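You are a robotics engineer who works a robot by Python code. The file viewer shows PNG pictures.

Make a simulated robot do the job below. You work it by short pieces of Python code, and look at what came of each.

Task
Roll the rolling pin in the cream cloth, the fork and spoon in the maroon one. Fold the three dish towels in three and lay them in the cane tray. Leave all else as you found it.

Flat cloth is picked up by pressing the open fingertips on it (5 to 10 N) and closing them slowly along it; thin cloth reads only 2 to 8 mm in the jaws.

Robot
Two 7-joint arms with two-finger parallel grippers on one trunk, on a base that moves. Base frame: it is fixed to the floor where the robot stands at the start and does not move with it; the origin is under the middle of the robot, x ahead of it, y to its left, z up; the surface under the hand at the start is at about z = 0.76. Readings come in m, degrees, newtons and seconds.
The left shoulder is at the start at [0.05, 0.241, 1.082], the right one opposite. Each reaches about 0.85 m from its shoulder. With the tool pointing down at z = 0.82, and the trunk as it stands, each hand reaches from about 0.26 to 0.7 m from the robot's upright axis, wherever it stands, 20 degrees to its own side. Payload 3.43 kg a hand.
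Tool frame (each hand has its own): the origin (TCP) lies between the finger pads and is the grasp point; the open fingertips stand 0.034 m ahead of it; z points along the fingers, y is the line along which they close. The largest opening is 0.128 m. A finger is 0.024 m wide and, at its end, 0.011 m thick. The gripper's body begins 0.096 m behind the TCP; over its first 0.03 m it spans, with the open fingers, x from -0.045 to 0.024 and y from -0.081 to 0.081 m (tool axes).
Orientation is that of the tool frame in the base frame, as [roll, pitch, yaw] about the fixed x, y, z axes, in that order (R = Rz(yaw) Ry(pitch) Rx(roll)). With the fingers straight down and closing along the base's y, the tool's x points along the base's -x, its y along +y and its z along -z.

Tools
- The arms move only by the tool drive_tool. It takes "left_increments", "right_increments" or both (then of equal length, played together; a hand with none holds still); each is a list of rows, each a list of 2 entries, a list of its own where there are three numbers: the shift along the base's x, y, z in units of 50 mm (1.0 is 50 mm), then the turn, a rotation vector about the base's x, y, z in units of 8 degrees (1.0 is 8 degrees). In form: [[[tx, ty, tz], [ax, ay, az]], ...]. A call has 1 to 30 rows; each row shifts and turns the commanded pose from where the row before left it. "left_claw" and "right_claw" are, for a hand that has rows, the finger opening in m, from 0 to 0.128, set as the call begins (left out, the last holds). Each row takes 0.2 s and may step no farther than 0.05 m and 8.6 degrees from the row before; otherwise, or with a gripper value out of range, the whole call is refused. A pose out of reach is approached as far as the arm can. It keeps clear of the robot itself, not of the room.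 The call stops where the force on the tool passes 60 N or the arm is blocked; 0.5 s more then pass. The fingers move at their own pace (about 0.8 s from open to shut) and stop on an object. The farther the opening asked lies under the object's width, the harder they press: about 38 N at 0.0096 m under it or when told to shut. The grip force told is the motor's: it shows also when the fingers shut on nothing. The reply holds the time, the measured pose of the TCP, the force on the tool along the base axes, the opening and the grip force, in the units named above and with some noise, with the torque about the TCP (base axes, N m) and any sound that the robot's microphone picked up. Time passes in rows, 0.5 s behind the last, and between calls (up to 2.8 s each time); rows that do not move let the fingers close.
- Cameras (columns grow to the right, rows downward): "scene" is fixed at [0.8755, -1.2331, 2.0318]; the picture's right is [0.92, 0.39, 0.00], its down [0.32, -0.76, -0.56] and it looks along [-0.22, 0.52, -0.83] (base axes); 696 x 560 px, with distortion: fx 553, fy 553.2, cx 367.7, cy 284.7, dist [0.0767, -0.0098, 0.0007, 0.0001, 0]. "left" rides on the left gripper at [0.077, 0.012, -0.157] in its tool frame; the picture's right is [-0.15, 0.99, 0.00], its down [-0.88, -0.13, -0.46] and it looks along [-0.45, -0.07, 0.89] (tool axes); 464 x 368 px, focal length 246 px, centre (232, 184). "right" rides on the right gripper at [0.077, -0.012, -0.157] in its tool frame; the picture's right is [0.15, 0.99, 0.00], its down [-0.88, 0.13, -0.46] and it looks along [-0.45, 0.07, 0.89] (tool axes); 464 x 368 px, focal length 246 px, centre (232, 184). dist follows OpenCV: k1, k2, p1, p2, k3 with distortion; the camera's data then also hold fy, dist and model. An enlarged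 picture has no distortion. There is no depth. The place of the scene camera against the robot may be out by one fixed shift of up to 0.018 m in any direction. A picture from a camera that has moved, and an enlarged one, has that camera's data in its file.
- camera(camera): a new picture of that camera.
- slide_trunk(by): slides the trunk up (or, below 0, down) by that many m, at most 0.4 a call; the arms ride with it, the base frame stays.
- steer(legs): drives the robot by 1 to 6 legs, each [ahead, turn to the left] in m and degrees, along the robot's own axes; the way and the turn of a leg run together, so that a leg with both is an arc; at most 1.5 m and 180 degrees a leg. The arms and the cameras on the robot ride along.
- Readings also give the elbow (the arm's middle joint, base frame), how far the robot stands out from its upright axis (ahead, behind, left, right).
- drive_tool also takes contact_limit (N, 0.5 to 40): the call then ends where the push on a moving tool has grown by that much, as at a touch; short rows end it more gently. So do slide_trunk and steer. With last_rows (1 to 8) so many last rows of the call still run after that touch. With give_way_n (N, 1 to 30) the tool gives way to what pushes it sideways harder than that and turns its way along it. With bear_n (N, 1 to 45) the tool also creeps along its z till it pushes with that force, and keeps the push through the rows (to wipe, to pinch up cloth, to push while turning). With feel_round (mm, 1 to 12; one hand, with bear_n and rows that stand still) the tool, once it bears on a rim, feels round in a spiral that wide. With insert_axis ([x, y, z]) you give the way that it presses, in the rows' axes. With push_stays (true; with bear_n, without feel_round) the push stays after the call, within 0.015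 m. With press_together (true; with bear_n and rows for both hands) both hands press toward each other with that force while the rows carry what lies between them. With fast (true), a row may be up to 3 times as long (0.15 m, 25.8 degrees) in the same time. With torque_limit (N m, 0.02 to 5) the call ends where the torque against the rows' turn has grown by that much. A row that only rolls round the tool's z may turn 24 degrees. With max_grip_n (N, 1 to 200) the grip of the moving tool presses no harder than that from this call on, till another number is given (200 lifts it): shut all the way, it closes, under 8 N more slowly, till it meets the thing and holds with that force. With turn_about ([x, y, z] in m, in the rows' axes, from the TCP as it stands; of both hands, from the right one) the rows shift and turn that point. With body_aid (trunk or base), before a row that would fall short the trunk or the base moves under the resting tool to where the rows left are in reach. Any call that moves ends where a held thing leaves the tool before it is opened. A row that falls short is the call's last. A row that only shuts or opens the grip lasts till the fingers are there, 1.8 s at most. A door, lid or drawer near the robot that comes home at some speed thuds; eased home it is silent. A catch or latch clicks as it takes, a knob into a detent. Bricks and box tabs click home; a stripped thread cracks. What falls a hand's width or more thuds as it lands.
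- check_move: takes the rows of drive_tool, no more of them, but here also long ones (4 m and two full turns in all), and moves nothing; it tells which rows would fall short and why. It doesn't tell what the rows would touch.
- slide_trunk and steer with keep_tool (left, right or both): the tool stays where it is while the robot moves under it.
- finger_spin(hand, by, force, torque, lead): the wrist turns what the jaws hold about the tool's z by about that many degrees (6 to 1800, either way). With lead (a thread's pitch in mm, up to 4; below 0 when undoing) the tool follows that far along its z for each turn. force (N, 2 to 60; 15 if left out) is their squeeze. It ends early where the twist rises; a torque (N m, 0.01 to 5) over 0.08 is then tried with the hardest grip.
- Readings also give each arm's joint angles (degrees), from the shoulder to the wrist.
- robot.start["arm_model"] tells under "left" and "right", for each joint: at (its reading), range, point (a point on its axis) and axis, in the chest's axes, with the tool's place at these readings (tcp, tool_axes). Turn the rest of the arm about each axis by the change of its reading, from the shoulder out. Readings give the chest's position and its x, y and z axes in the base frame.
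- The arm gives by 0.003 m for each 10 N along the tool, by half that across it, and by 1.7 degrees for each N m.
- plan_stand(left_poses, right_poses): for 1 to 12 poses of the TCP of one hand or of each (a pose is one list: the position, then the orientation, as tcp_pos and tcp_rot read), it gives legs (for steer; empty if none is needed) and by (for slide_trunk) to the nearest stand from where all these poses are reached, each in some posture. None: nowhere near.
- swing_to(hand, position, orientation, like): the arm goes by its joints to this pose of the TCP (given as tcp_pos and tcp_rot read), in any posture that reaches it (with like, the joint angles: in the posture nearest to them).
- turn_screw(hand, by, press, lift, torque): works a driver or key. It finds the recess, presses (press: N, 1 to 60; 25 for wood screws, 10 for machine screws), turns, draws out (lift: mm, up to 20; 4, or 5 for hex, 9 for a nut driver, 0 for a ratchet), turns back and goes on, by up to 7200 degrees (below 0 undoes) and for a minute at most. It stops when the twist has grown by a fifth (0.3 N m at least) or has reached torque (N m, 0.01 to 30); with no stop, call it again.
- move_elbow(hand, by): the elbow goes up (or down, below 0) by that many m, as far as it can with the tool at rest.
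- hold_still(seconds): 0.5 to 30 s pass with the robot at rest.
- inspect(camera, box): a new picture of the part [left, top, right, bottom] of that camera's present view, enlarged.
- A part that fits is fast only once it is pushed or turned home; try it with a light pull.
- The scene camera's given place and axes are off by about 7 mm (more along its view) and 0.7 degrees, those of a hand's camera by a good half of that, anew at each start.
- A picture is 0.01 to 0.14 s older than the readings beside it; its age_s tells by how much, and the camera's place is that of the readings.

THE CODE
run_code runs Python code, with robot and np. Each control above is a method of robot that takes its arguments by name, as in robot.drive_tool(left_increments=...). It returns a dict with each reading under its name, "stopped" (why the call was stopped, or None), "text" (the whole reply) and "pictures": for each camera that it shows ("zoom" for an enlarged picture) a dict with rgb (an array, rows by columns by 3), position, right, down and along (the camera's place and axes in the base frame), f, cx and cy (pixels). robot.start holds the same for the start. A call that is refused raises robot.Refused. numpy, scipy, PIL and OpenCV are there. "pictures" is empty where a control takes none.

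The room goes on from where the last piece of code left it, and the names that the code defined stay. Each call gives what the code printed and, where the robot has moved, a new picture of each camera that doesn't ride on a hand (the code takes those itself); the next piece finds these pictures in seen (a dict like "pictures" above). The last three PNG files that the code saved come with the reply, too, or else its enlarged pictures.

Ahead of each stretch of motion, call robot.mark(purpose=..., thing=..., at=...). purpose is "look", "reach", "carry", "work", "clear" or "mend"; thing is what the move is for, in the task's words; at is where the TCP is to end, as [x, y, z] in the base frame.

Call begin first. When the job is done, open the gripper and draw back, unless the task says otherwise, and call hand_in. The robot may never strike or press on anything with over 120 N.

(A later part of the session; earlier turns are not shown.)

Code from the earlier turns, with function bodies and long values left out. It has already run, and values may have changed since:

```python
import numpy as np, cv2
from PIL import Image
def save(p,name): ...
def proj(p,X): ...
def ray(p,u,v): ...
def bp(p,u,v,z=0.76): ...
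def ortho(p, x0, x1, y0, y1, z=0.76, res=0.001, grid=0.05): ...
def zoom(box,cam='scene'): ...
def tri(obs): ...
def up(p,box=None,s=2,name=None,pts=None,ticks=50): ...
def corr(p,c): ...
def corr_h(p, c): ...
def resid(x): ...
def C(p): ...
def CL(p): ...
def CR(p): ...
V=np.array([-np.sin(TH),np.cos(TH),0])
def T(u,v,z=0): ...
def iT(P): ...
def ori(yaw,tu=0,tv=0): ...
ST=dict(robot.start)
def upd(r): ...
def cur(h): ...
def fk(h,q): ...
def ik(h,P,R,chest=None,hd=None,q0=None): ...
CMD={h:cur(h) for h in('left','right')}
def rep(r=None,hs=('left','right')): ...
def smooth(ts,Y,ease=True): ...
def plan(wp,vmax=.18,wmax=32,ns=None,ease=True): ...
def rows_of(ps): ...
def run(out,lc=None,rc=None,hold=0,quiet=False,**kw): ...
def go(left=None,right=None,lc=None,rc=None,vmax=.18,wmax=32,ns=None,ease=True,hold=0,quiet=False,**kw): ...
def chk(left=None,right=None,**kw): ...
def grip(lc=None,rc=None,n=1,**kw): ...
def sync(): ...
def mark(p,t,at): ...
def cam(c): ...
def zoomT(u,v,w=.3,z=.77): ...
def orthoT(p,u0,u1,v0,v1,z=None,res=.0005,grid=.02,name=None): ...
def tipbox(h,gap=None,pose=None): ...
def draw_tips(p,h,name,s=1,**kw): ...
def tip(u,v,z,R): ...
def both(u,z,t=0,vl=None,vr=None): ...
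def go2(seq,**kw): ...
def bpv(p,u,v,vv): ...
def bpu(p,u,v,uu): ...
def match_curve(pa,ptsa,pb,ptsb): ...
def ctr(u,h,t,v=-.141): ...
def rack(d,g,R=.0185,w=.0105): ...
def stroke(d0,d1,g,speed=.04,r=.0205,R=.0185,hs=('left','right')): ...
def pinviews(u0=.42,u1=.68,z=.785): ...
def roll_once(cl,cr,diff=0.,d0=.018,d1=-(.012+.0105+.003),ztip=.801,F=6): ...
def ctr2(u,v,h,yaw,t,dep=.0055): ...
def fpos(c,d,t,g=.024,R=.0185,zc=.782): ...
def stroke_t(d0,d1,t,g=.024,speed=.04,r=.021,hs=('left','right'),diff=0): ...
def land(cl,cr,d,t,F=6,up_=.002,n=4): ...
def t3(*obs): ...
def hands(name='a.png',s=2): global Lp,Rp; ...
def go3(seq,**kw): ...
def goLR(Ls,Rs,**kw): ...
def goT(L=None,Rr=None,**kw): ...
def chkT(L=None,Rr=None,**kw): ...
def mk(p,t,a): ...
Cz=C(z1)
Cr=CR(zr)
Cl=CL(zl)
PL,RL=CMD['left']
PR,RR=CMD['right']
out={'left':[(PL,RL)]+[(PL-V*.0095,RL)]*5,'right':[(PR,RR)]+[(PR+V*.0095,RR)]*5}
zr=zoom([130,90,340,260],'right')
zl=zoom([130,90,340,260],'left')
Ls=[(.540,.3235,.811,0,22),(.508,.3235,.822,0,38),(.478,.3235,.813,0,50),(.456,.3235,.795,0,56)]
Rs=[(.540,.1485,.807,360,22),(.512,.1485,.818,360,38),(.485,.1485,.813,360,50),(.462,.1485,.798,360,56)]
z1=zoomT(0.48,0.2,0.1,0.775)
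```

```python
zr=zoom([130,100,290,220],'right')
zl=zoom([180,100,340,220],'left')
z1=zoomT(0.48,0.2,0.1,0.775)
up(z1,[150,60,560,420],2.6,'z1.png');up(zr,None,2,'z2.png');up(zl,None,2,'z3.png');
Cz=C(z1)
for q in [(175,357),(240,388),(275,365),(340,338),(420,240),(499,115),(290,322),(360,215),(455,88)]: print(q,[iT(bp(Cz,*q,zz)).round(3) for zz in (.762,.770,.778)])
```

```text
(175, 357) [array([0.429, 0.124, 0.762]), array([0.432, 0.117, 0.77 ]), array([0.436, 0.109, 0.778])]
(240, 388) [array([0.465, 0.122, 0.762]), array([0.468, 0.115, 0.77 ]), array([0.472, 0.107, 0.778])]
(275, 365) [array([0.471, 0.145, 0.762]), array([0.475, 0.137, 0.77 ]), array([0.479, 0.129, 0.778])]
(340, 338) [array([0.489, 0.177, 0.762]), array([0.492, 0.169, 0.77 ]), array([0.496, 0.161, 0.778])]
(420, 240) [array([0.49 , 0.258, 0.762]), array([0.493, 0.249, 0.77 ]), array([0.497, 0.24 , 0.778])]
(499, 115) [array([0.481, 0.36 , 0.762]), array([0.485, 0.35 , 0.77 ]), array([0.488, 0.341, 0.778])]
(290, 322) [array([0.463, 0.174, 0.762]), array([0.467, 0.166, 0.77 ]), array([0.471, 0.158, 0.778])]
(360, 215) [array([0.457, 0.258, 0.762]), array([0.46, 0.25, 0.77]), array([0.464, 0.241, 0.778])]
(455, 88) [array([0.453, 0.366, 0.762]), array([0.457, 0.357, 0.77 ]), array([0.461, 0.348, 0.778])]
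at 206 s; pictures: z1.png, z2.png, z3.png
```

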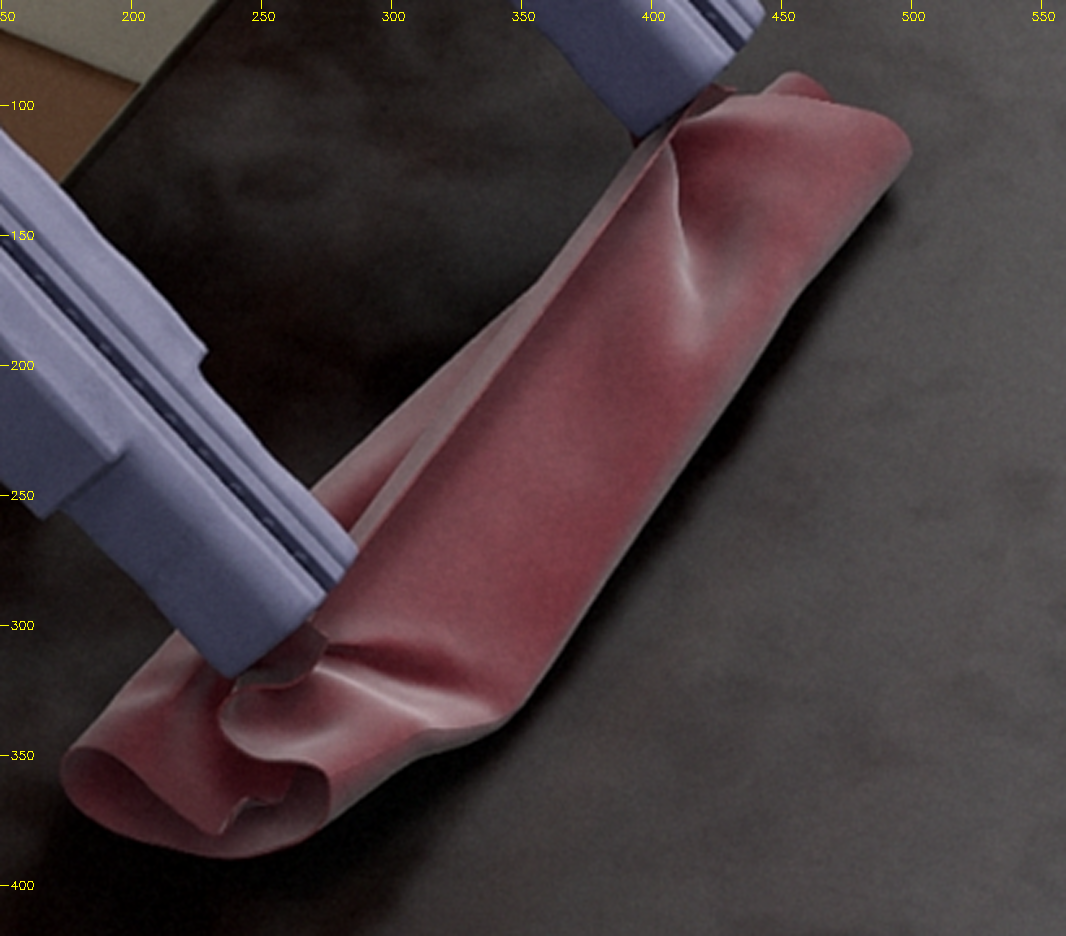

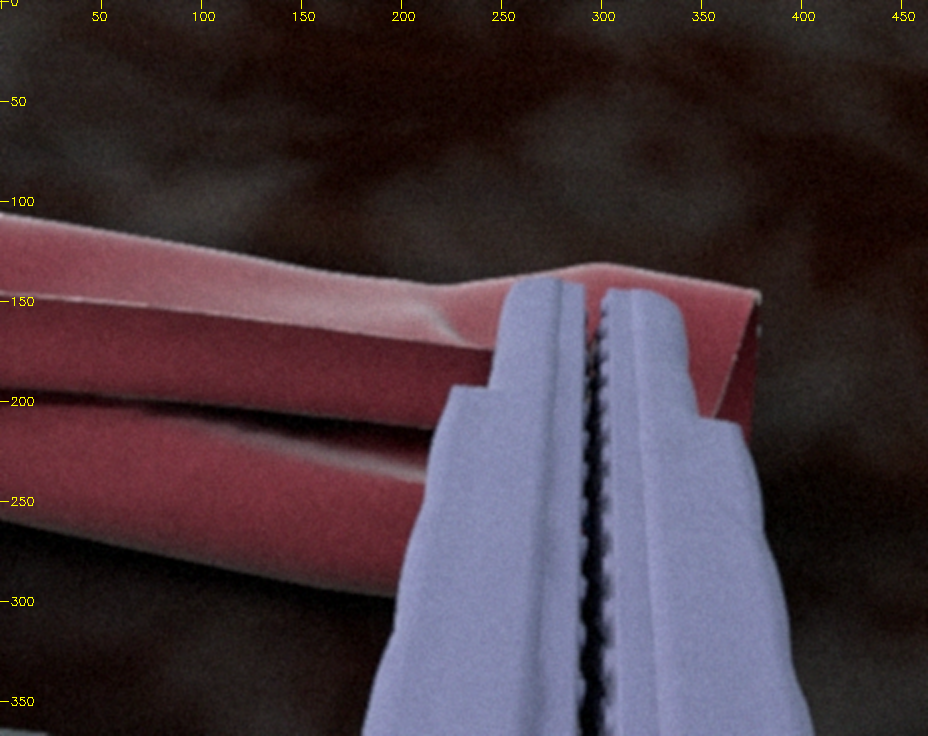

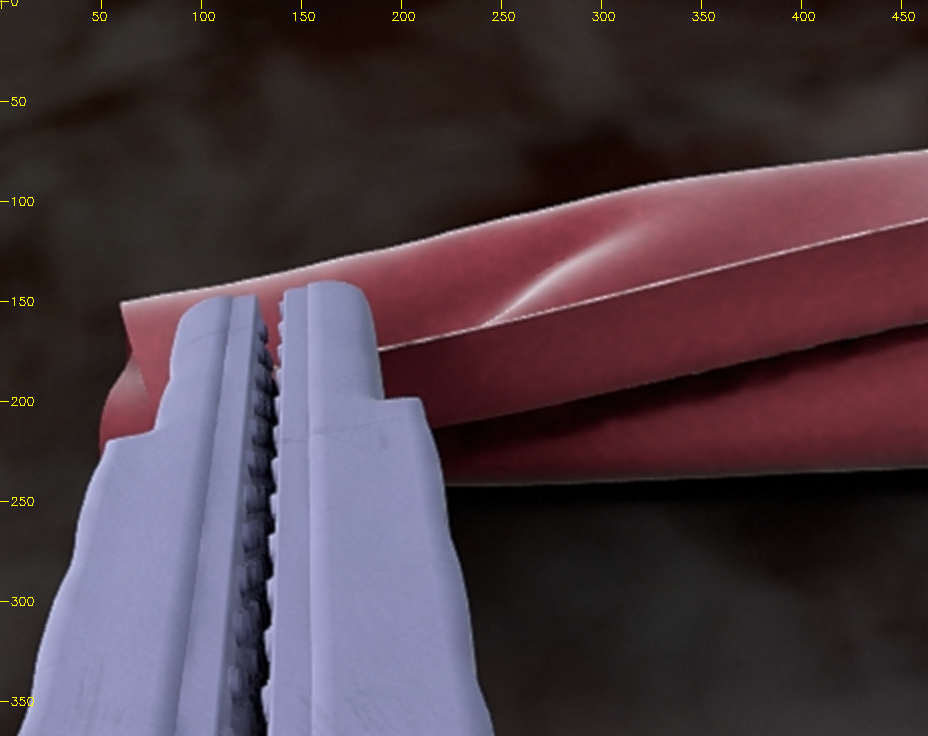

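```python
mk('work','maroon cloth',(.453,.1485,.794,360,58))
goT([(.445,.3255,.783,0,68)],[(.453,.1465,.794,360,58)],ns=[3],quiet=True)
mk('clear','maroon cloth',(.432,.1465,.812,360,50))
goT([(.445,.3255,.783,0,68),(.428,.3255,.794,0,62),(.428,.3255,.812,0,50)],[(.453,.1465,.794,360,58),(.440,.1465,.806,360,54),(.436,.1465,.818,360,47)],lc=.03,rc=.03,ns=[2.5,2,2])
robot.hold_still(seconds=0.5)
z1=zoomT(0.47,0.2,0.1,0.775)
up(z1,[120,60,560,420],2.4,'z1.png'); hands()
```

```text
left uvz [0.4012 0.3267 0.8293] x [ 0.64 -0.    0.77] z [ 0.77  0.01 -0.64] F [-0.4  0.   0. ] gap 0.0302 gf 0.1 q [75.7, 68.3, -101.4, 143.0, 18.1, -57.6, -105.7]
right uvz [0.4107 0.1461 0.838 ] x [ 0.68 -0.    0.73] z [ 0.73 -0.   -0.68] F [-1.4 -1.1 -2.5] gap 0.0299 gf 0.0 q [101.7, -11.0, -111.8, 116.1, 65.9, -104.5, -30.0]
t 215.0 ["left joints allow a turn about the tool's z of: [90.0, -360.0]", "right joints allow a turn about the tool's z of: [200.0, -100.0]"]
at 216 s; pictures: scene, z1.png, a.png
```

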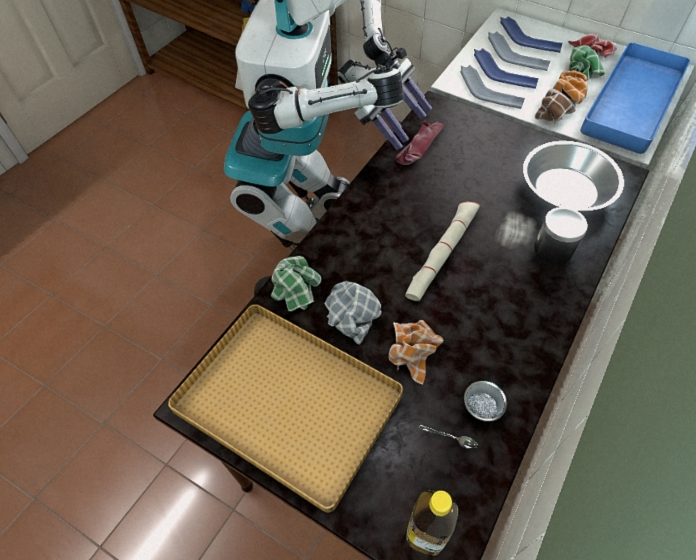

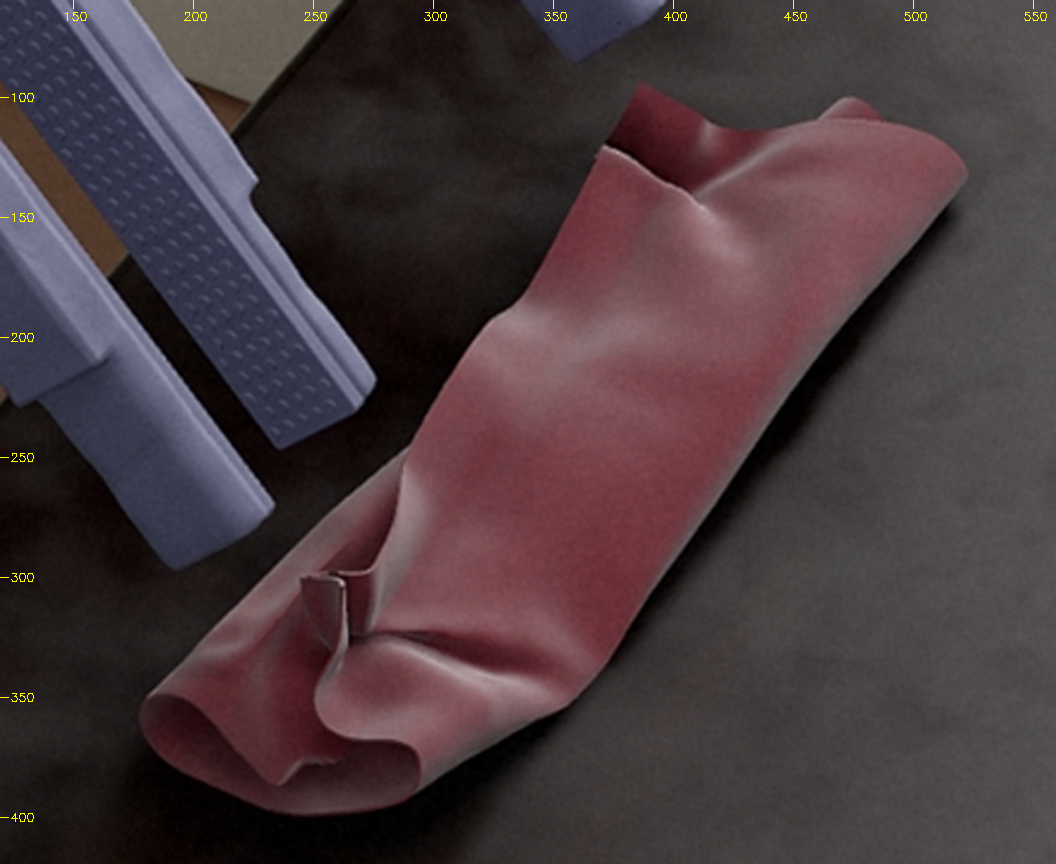

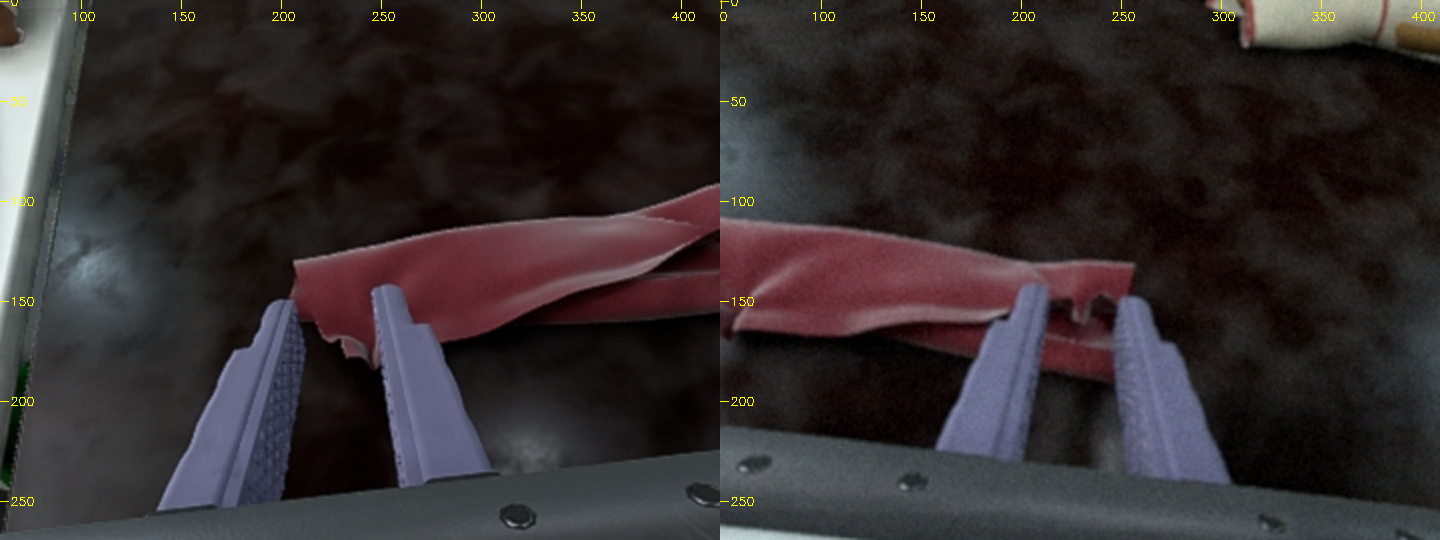

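```python
rep()
S=cam('scene')
zr=zoom([60,90,280,230],'right')
zl=zoom([190,70,420,210],'left')
z1=zoomT(0.47,0.2,0.1,0.775)
up(z1,[120,60,560,420],2.4,'z1.png');up(zr,None,2.2,'z2.png');up(zl,None,2.2,'z3.png');
```

```text
left uvz [0.4012 0.3267 0.8293] x [ 0.64 -0.    0.77] z [ 0.77  0.01 -0.64] F [-0.4  0.   0. ] gap 0.0302 gf 0.1 q [75.7, 68.3, -101.4, 143.0, 18.1, -57.6, -105.7]
right uvz [0.4107 0.1461 0.838 ] x [ 0.68 -0.    0.73] z [ 0.73 -0.   -0.68] F [-1.4 -1.1 -2.5] gap 0.0299 gf 0.0 q [101.7, -11.0, -111.8, 116.1, 65.9, -104.5, -30.0]
at 216 s; pictures: z1.png, z2.png, z3.png
```

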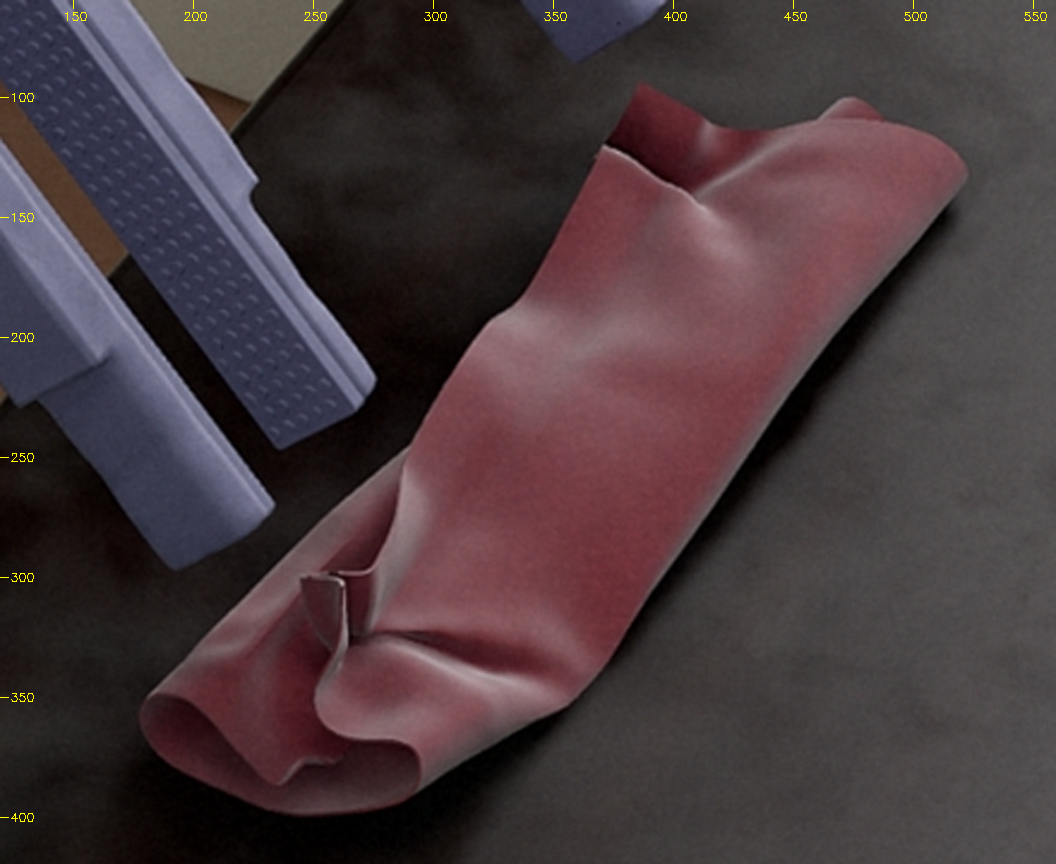

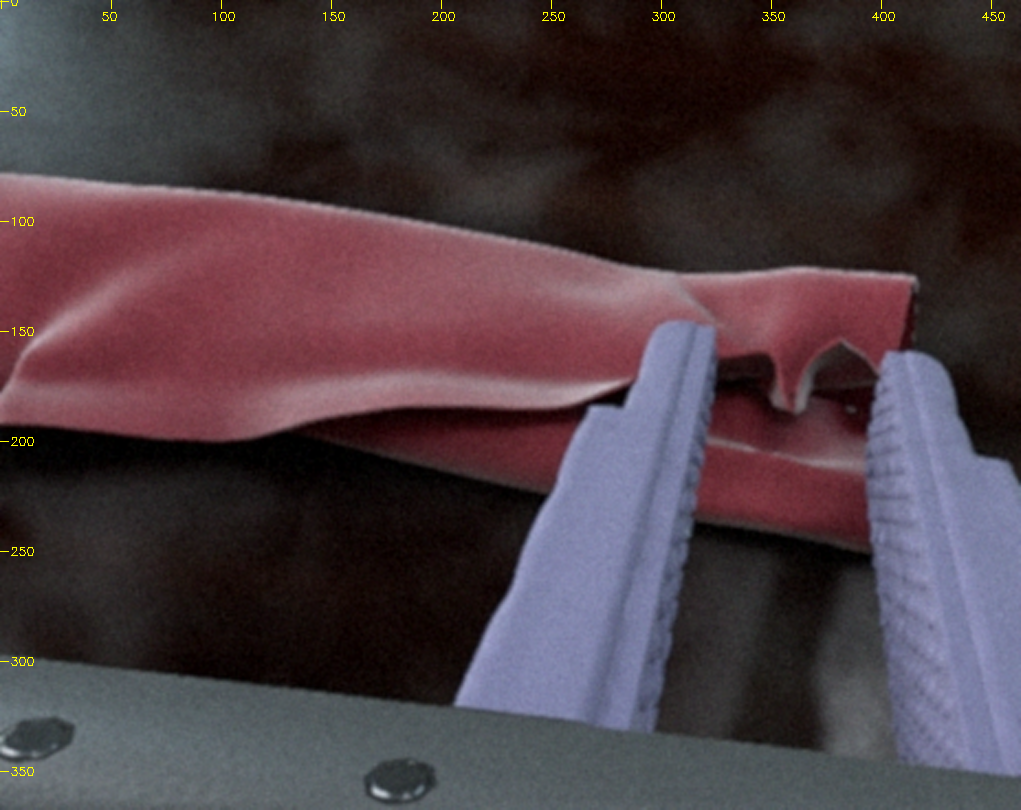

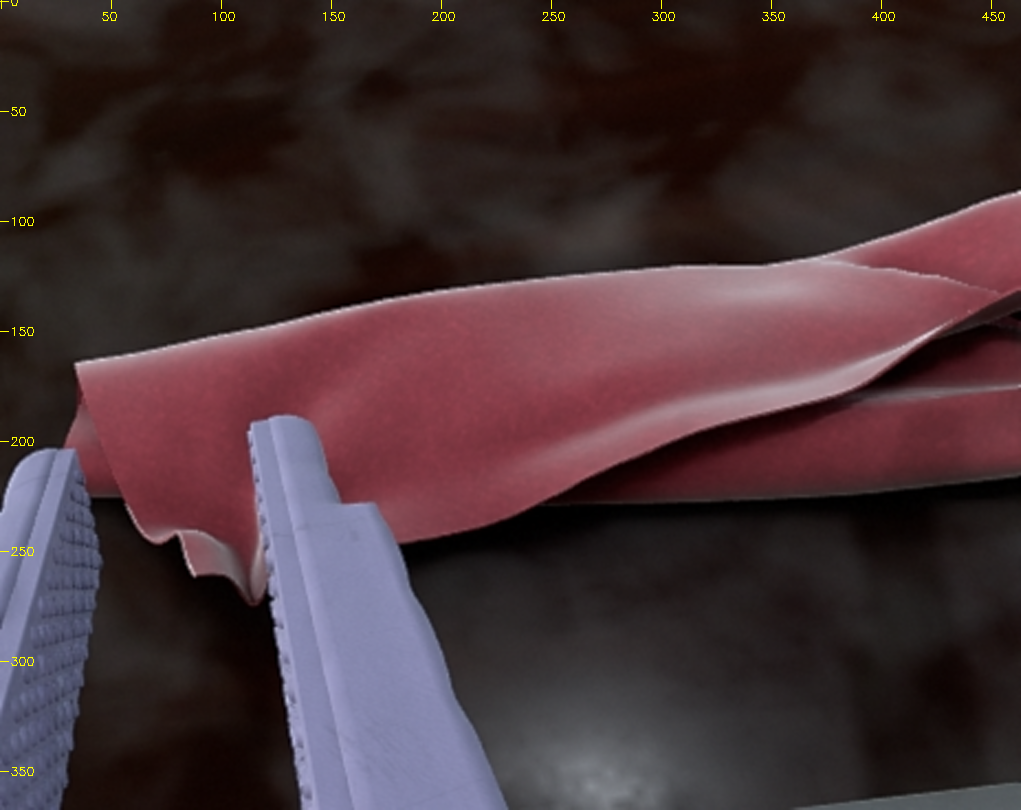

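```python
Cz=C(z1); Cr=CR(zr); Cl=CL(zl)
print('R pleat',t3((Cz,245,300),(Cr,360,186)))
print('R corner',t3((Cz,262,302),(Cr,383,155)))
print('L corner',t3((Cz,386,95),(Cl,88,261)))
print('L pleat top',t3((Cz,370,121),(Cl,122,245)))
print('L far end',t3((Cz,490,111),(Cl,35,165)))
print('hem R vs L'); match_curve(Cr,[(100,200),(150,190),(200,184),(250,185),(285,173)],Cl,[(180,246),(230,236),(280,210),(330,188),(390,175),(430,147),(460,132)])
print('near bottom'); match_curve(Cr,[(170,205),(210,216),(245,223)],Cl,[(255,229),(330,226),(400,222),(460,216)])
for q in [(178,358),(245,399),(293,388),(357,353),(375,335),(420,260),(470,190),(522,130)]: print(q,[iT(bp(Cz,*q,zz)).round(3) for zz in (.762,.770,.778)])
for q in [(42,225),(255,229),(460,216)]: print('nearL',iT(bp(Cl,*q,.763)).round(3))
for q in [(170,205),(245,223),(315,237),(395,250)]: print('nearR',iT(bp(Cr,*q,.764)).round(3))
```

```text
R pleat (array([0.4421, 0.1435, 0.7955]), np.float64(0.0))
R corner (array([0.4539, 0.1361, 0.8053]), np.float64(0.0006))
L corner (array([0.4233, 0.3269, 0.7797]), np.float64(0.0018))
L pleat top (array([0.427 , 0.3088, 0.7791]), np.float64(0.0046))
L far end (array([0.4746, 0.3451, 0.7826]), np.float64(0.0057))
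hem R vs L
(100, 200) [0.4311 0.2604 0.7699] 0.0012
(150, 190) [0.4443 0.2451 0.754 ] 0.0
(200, 184) [0.4571 0.2256 0.7401] 0.0
(250, 185) [0.4829 0.2081 0.6892] 0.0
(285, 173) [0.4526 0.1783 0.7767] 0.0
near bottom
(170, 205) [0.4308 0.2281 0.7723] 0.0
(210, 216) [0.4256 0.2078 0.7787] 0.0
(245, 223) [0.425  0.1923 0.7772] 0.0
(178, 358) [array([0.418, 0.126, 0.762]), array([0.422, 0.118, 0.77 ]), array([0.426, 0.11 , 0.778])]
(245, 399) [array([0.459, 0.118, 0.762]), array([0.462, 0.111, 0.77 ]), array([0.466, 0.103, 0.778])]
(293, 388) [array([0.474, 0.137, 0.762]), array([0.478, 0.129, 0.77 ]), array([0.481, 0.121, 0.778])]
(357, 353) [array([0.489, 0.173, 0.762]), array([0.492, 0.165, 0.77 ]), array([0.496, 0.157, 0.778])]
(375, 335) [array([0.49 , 0.189, 0.762]), array([0.494, 0.181, 0.77 ]), array([0.497, 0.172, 0.778])]
(420, 260) [array([0.484, 0.246, 0.762]), array([0.488, 0.238, 0.77 ]), array([0.491, 0.229, 0.778])]
(470, 190) [array([0.482, 0.304, 0.762]), array([0.485, 0.295, 0.77 ]), array([0.489, 0.286, 0.778])]
(522, 130) [array([0.484, 0.357, 0.762]), array([0.487, 0.348, 0.77 ]), array([0.491, 0.339, 0.778])]
nearL [0.456 0.351 0.763]
nearL [0.438 0.246 0.763]
nearL [0.43  0.153 0.763]
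nearR [0.434 0.231 0.764]
nearR [0.43  0.194 0.764]
nearR [0.427 0.161 0.764]
nearR [0.426 0.121 0.764]
at 216 s; pictures: none, as the robot has not moved
```

```python
sync()
Rs=[(.450,.155,.822,322,22),(.460,.172,.808,275,2),(.460,.173,.7635,270,0)]
chkT(None,Rs,wmax=45)
mk('work','maroon cloth',Rs[-1])
goT(None,Rs,rc=.088,wmax=45,vmax=.12)
grip(rc=.048,n=6,max_grip_n=6)
zr=zoom([150,80,330,240],'right')
z1=zoomT(0.47,0.2,0.1,0.775)
zl=zoom([190,70,420,210],'left')
up(z1,[120,60,560,420],2.4,'z1.png');up(zr,None,2,'z2.png');up(zl,None,2,'z3.png');
```

```text
16 rows: every row is in reach
right uvz [0.4601 0.1732 0.798 ] x [ 0. -1.  0.] z [ 0. -0. -1.] F [-1.2 -0.6  0.7] gap 0.0878 gf 0.0 q [86.3, 11.3, -93.3, 91.7, 86.3, -86.3, 12.5]
t 219.9 ["right joints allow a turn about the tool's z of: [160.0, -180.0]"]
right uvz [0.4602 0.1732 0.7981] x [ 0. -1. -0.] z [-0.  0. -1.] F [ 0.4 -1.4  1.2] gap 0.0479 gf 0.3 q [86.2, 11.6, -93.2, 91.9, 86.3, -86.1, 12.4]
t 224.1 ["right joints allow a turn about the tool's z of: [160.0, -180.0]"]
at 224 s; pictures: scene, z1.png, z2.png, z3.png
```

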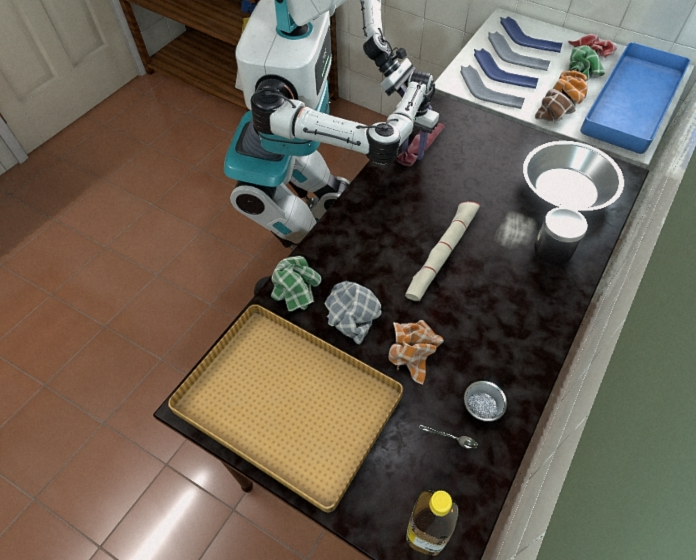

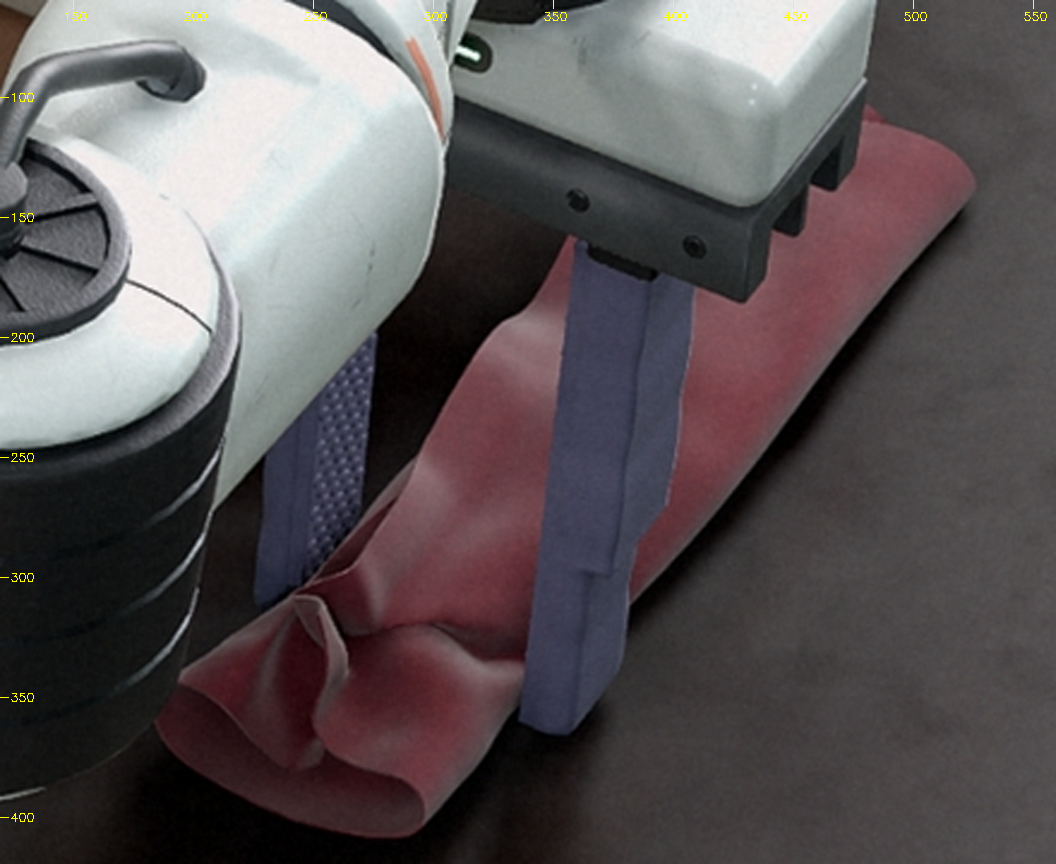

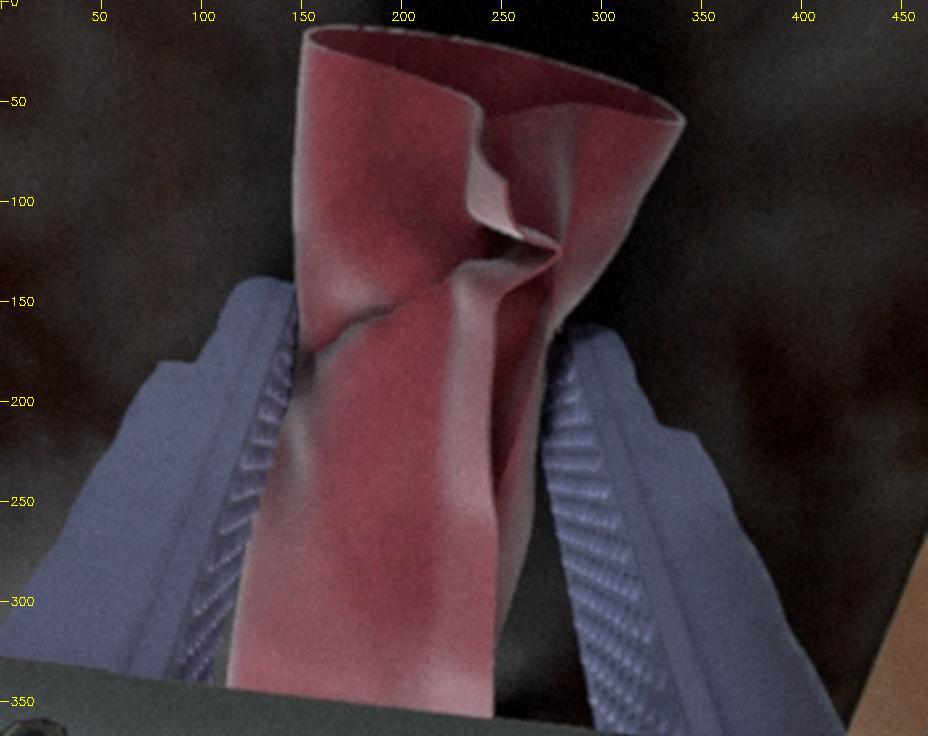

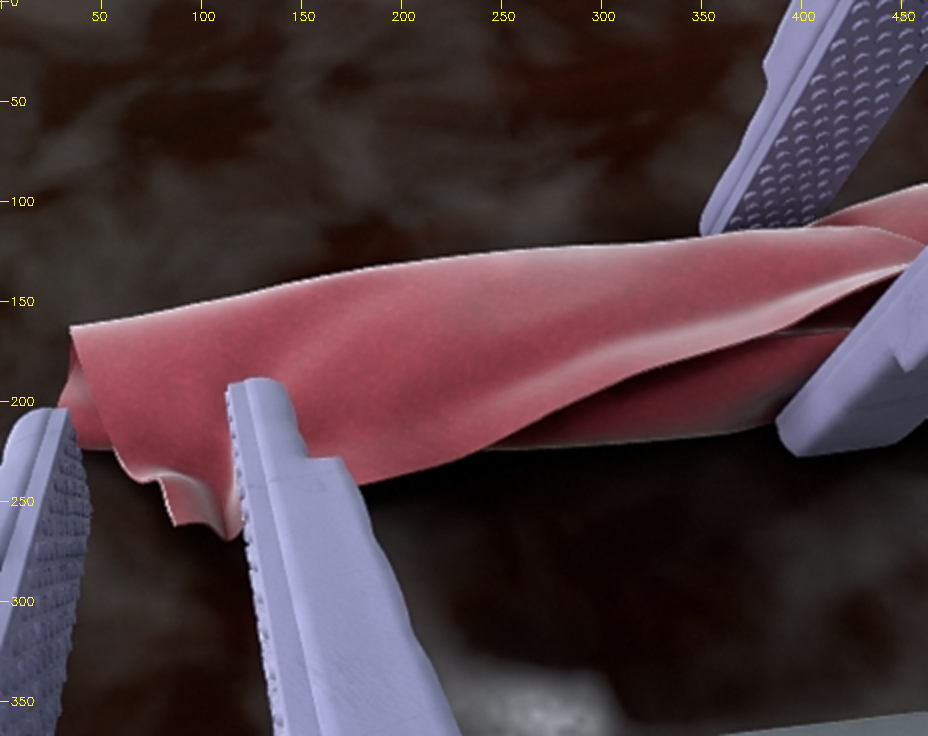

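```python
grip(rc=.039,n=4,max_grip_n=6)
zr=zoom([150,80,330,240],'right')
z1=zoomT(0.47,0.2,0.1,0.775)
up(z1,[120,60,560,420],2.4,'z1.png');up(zr,None,2,'z2.png');
```

```text
right uvz [0.4601 0.1732 0.7984] x [ 0. -1. -0.] z [-0.  0. -1.] F [ 0.4 -1.4  2. ] gap 0.0389 gf 3.9 q [86.2, 11.6, -93.1, 91.9, 86.3, -86.1, 12.4]
t 226.1 ["right joints allow a turn about the tool's z of: [160.0, -180.0]"]
at 226 s; pictures: scene, z1.png, z2.png
```

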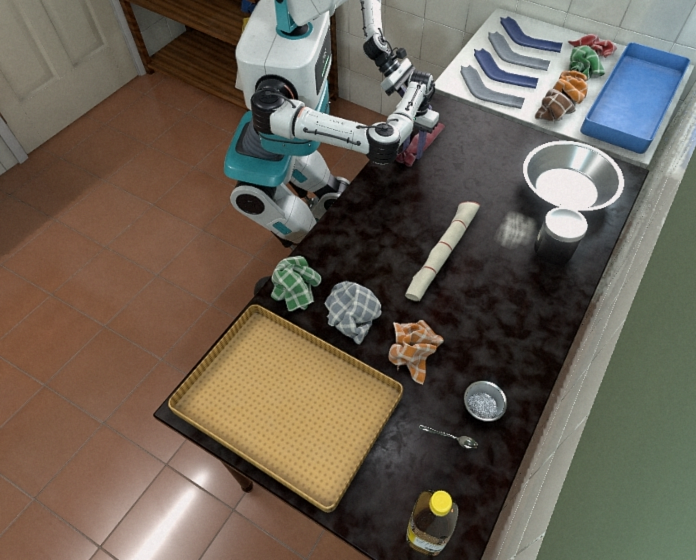

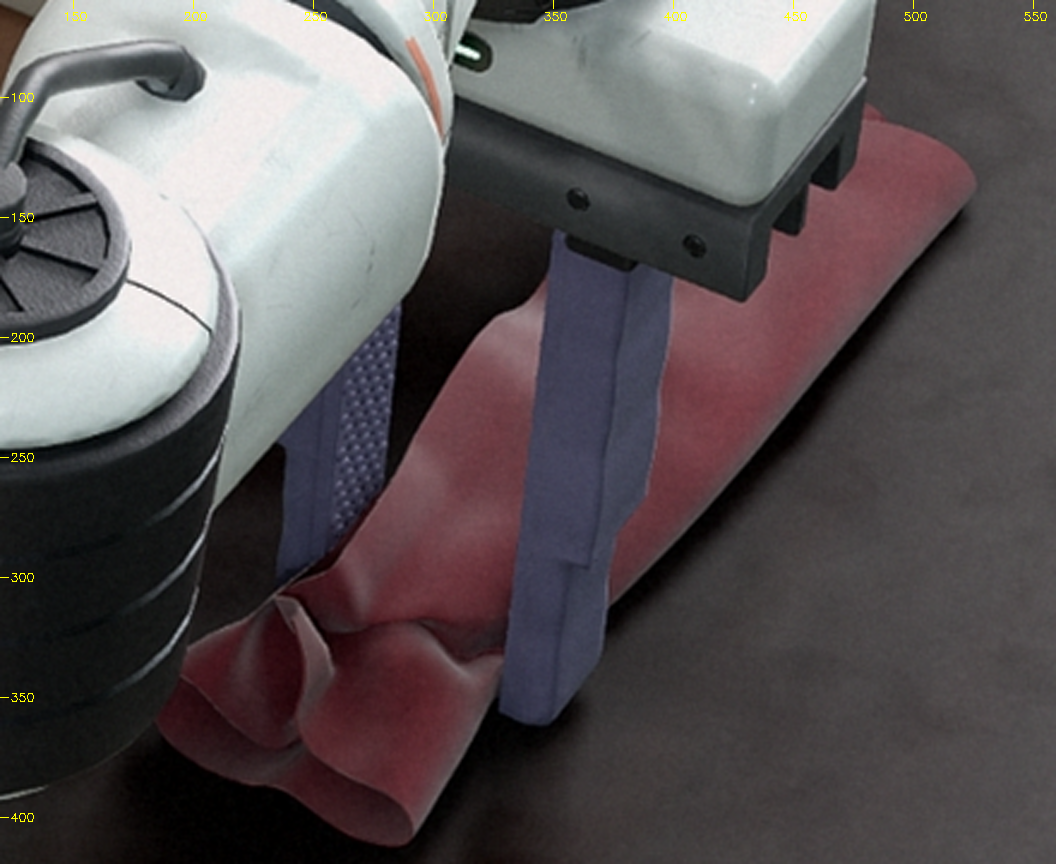

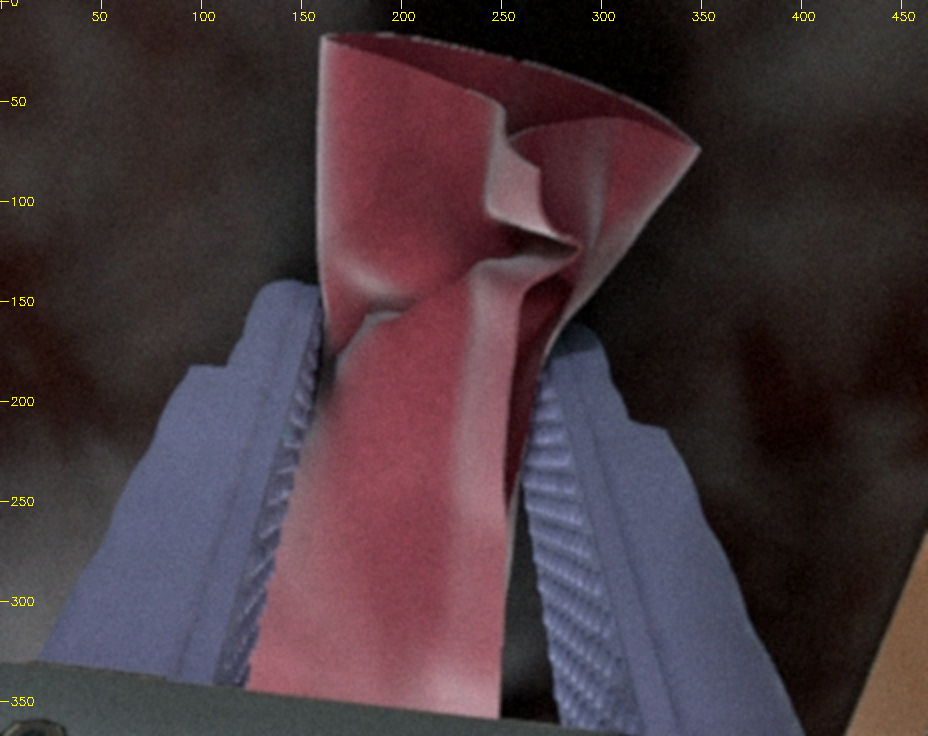

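```python
Cz=C(z1); Cr=CR(zr)
print('pleat',t3((Cz,234,309),(Cr,288,123)))
print('kink',t3((Cz,258,297),(Cr,261,145)))
print('crease foot',t3((Cz,275,321),(Cr,235,135)))
print('crease mid',t3((Cz,297,319),(Cr,200,156)))
print('side',t3((Cz,245,360),(Cr,250,53)))
print('side2',t3((Cz,257,340),(Cr,244,107)))
print('nearfold',t3((Cz,193,343),(Cr,348,73)))
print('farfold',t3((Cz,291,402),(Cr,162,19)))
```

```text
pleat (array([0.4391, 0.141 , 0.7904]), np.float64(0.0009))
kink (array([0.4474, 0.147 , 0.7971]), np.float64(0.0003))
crease foot (array([0.4551, 0.1494, 0.7843]), np.float64(0.0006))
crease mid (array([0.4639, 0.1574, 0.7837]), np.float64(0.0006))
side (array([0.4538, 0.1248, 0.7788]), np.float64(0.0))
side2 (array([0.452 , 0.1413, 0.7773]), np.float64(0.0007))
nearfold (array([0.4231, 0.1274, 0.7732]), np.float64(0.0017))
farfold (array([0.4816, 0.1202, 0.77  ]), np.float64(0.0002))
at 226 s; pictures: none, as the robot has not moved
```

```python
mk('work','maroon cloth',(.404,.153,.779,270,0))
Rs=[(.460,.173,.764,270,0),(.460,.172,.804,270,0),(.447,.154,.807,270,0),(.440,.153,.7905,270,0),(.420,.153,.788,270,0),(.404,.153,.781,270,0),(.400,.153,.775,270,0)]
goT(None,Rs,rc=.054,ns=[2,2.5,2,1.5,2,2,1.5],max_grip_n=200,quiet=True)
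mk('clear','maroon cloth',(.40,.12,.85,270,0))
goT(None,[(.393,.153,.785,270,0),(.395,.145,.83,270,0)],ns=[1.5,2.5],hold=3)
zr=zoom([100,80,280,240],'right')
z1=zoomT(0.47,0.2,0.1,0.775)
zl=zoom([190,70,420,210],'left')
up(z1,[120,60,560,420],2.4,'z1.png');up(zr,None,2,'z2.png');up(zl,None,2,'z3.png');
```

```text
right uvz [0.3951 0.1453 0.8649] x [ 0. -1. -0.] z [-0.  0. -1.] F [-1.2  1.9 -1.9] gap 0.0536 gf 0.1 q [91.0, 13.4, -87.1, 107.4, 92.0, -92.5, 25.9]
t 231.2 ["right joints allow a turn about the tool's z of: [180.0, -190.0]"]
at 231 s; pictures: scene, z1.png, z2.png, z3.png
```

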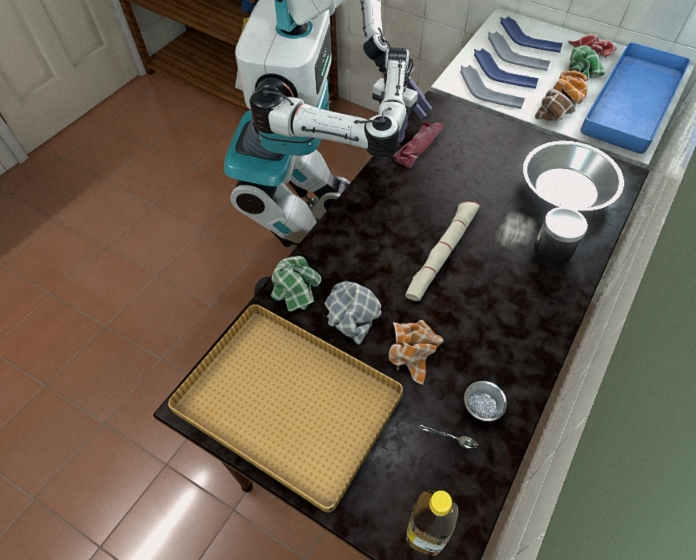

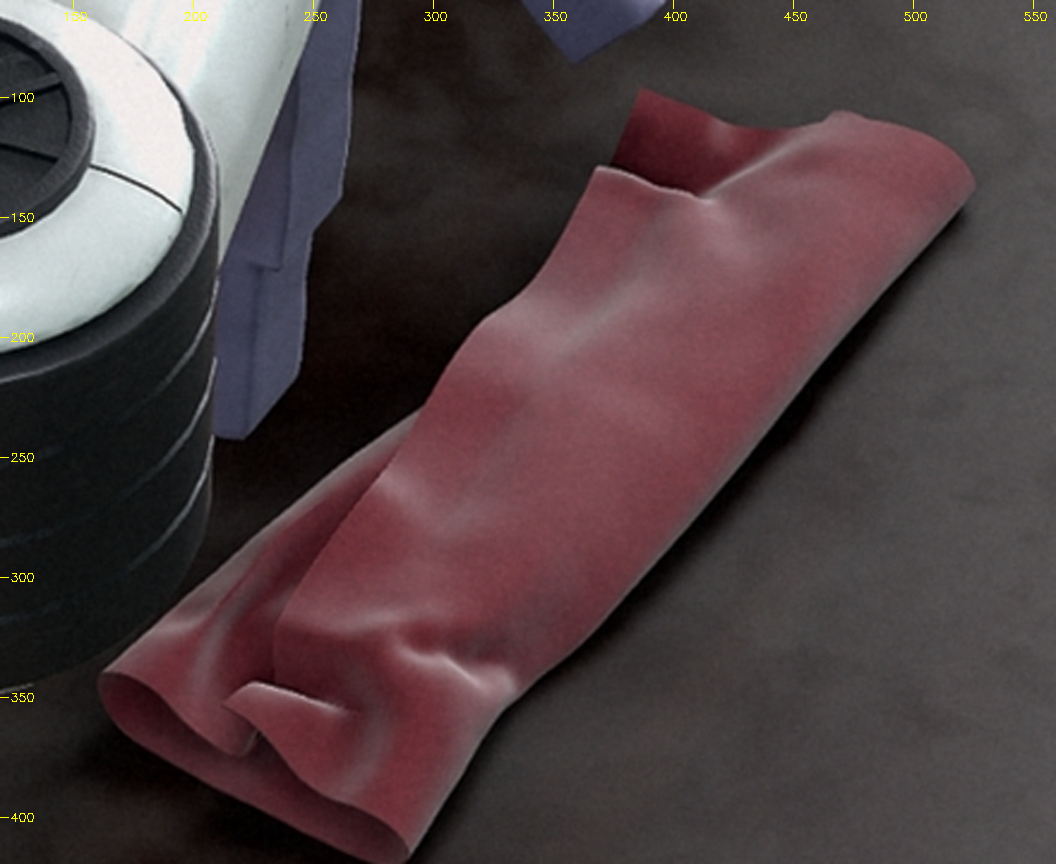

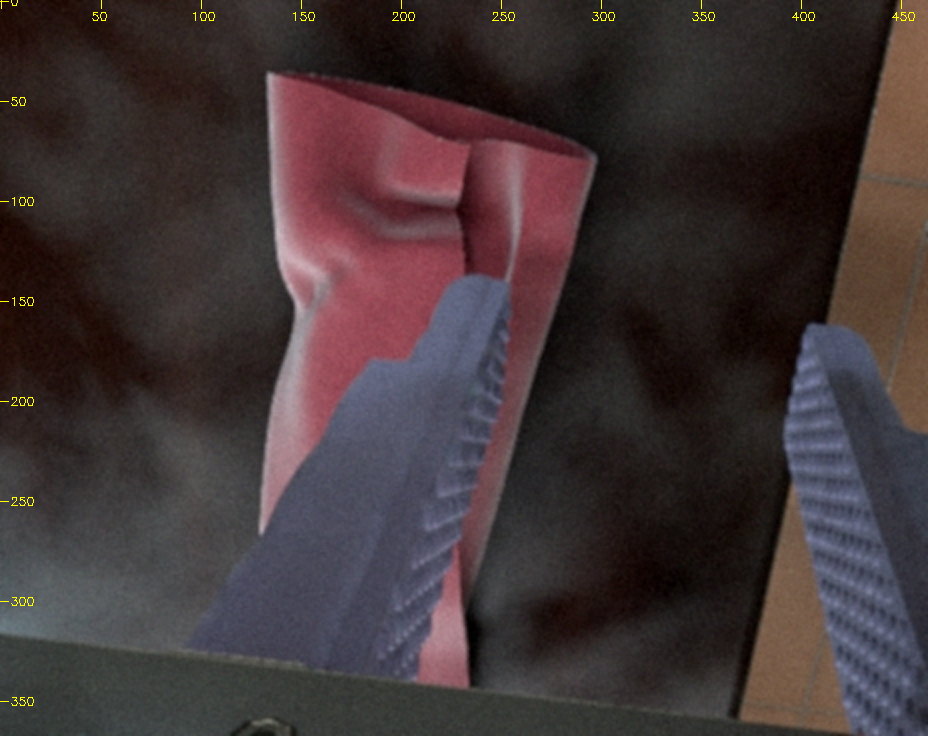

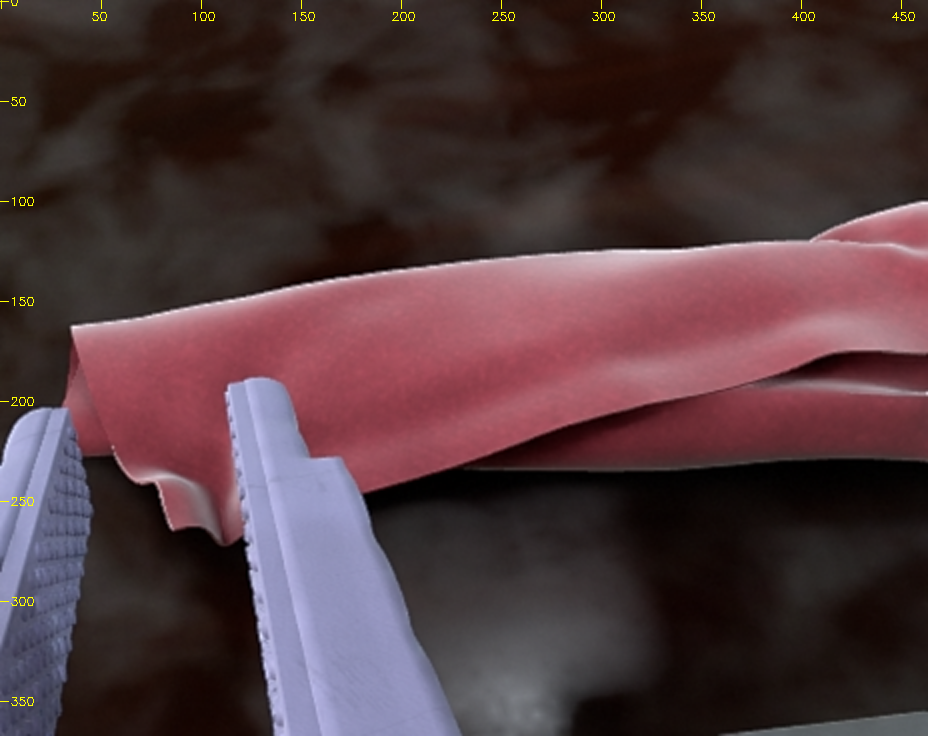

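```python
Cz=C(z1); Cr=CR(zr); Cl=CL(zl)
print('nearfold end',t3((Cz,161,346),(Cr,297,78)))
print('farfold end',t3((Cz,289,411),(Cr,134,37)))
print('outer corner',t3((Cz,213,353),(Cr,234,71)))
print('outer pleat',t3((Cz,224,345),(Cr,229,97)))
print('outer hem',t3((Cz,233,323),(Cr,231,117)))
print('crease',t3((Cz,335,345),(Cr,148,153)))
for q in [(278,135),(262,200),(245,265),(232,308)]: print('nearR',iT(bp(Cr,*q,.768)).round(3))
for q in [(140,130),(140,185),(130,260)]: print('farR',iT(bp(Cr,*q,.772)).round(3))
for q in [(365,325),(420,262),(470,197),(525,135)]: print('farS',iT(bp(Cz,*q,.768)).round(3))
for q in [(205,335),(222,305),(250,275),(280,248)]: print('ridgeS',iT(bp(Cz,*q,.776)).round(3))
for q in [(233,323),(262,278),(292,238),(320,193),(345,172)]: print('hemS',iT(bp(Cz,*q,.776)).round(3),iT(bp(Cz,*q,.765)).round(3))
for q in [(45,228),(235,234),(330,235),(460,230)]: print('nearL',iT(bp(Cl,*q,.763)).round(3))
```

```text
nearfold end (array([0.4097, 0.1238, 0.7669]), np.float64(0.0002))
farfold end (array([0.4816, 0.1175, 0.7663]), np.float64(0.0005))
outer corner (array([0.4369, 0.1234, 0.7758]), np.float64(0.0007))
outer pleat (array([0.4378, 0.1349, 0.7726]), np.float64(0.0004))
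outer hem (array([0.4364, 0.1427, 0.7789]), np.float64(0.0009))
crease (array([0.4768, 0.1715, 0.762 ]), np.float64(0.0011))
nearR [0.415 0.151 0.768]
nearR [0.419 0.184 0.768]
nearR [0.424 0.222 0.768]
nearR [0.429 0.25  0.768]
farR [0.477 0.156 0.772]
farR [0.477 0.183 0.772]
farR [0.482 0.226 0.772]
farS [0.486 0.186 0.768]
farS [0.487 0.239 0.768]
farS [0.487 0.293 0.768]
farS [0.489 0.348 0.768]
ridgeS [0.428 0.132 0.776]
ridgeS [0.425 0.154 0.776]
ridgeS [0.426 0.18  0.776]
ridgeS [0.429 0.204 0.776]
hemS [0.436 0.146 0.776] [0.43  0.157 0.765]
hemS [0.432 0.181 0.776] [0.427 0.192 0.765]
hemS [0.431 0.213 0.776] [0.426 0.224 0.765]
hemS [0.427 0.248 0.776] [0.422 0.26  0.765]
hemS [0.43  0.268 0.776] [0.425 0.28  0.765]
nearL [0.454 0.35  0.763]
nearL [0.436 0.256 0.763]
nearL [0.429 0.213 0.763]
nearL [0.423 0.156 0.763]
at 231 s; pictures: none, as the robot has not moved
```

```python
S=cam('scene')
ZG=zoomT(0.425,-0.455,0.22,0.78); ZB=zoomT(0.60,-0.45,0.22,0.78); ZO=zoomT(0.795,-0.47,0.22,0.78)
up(ZG,None,1.4,'z1.png');up(ZB,None,1.4,'z2.png');up(ZO,None,1.4,'z3.png');
print(ST['robot x, y, heading'],ST['stands out'],ST['chest position'])
```

```text
[0.0659, -0.0055, 14.3] [0.47, 0.28, 0.58, 0.34] [0.0695, -0.0042, 1.0797]
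at 231 s; pictures: z1.png, z2.png, z3.png
```

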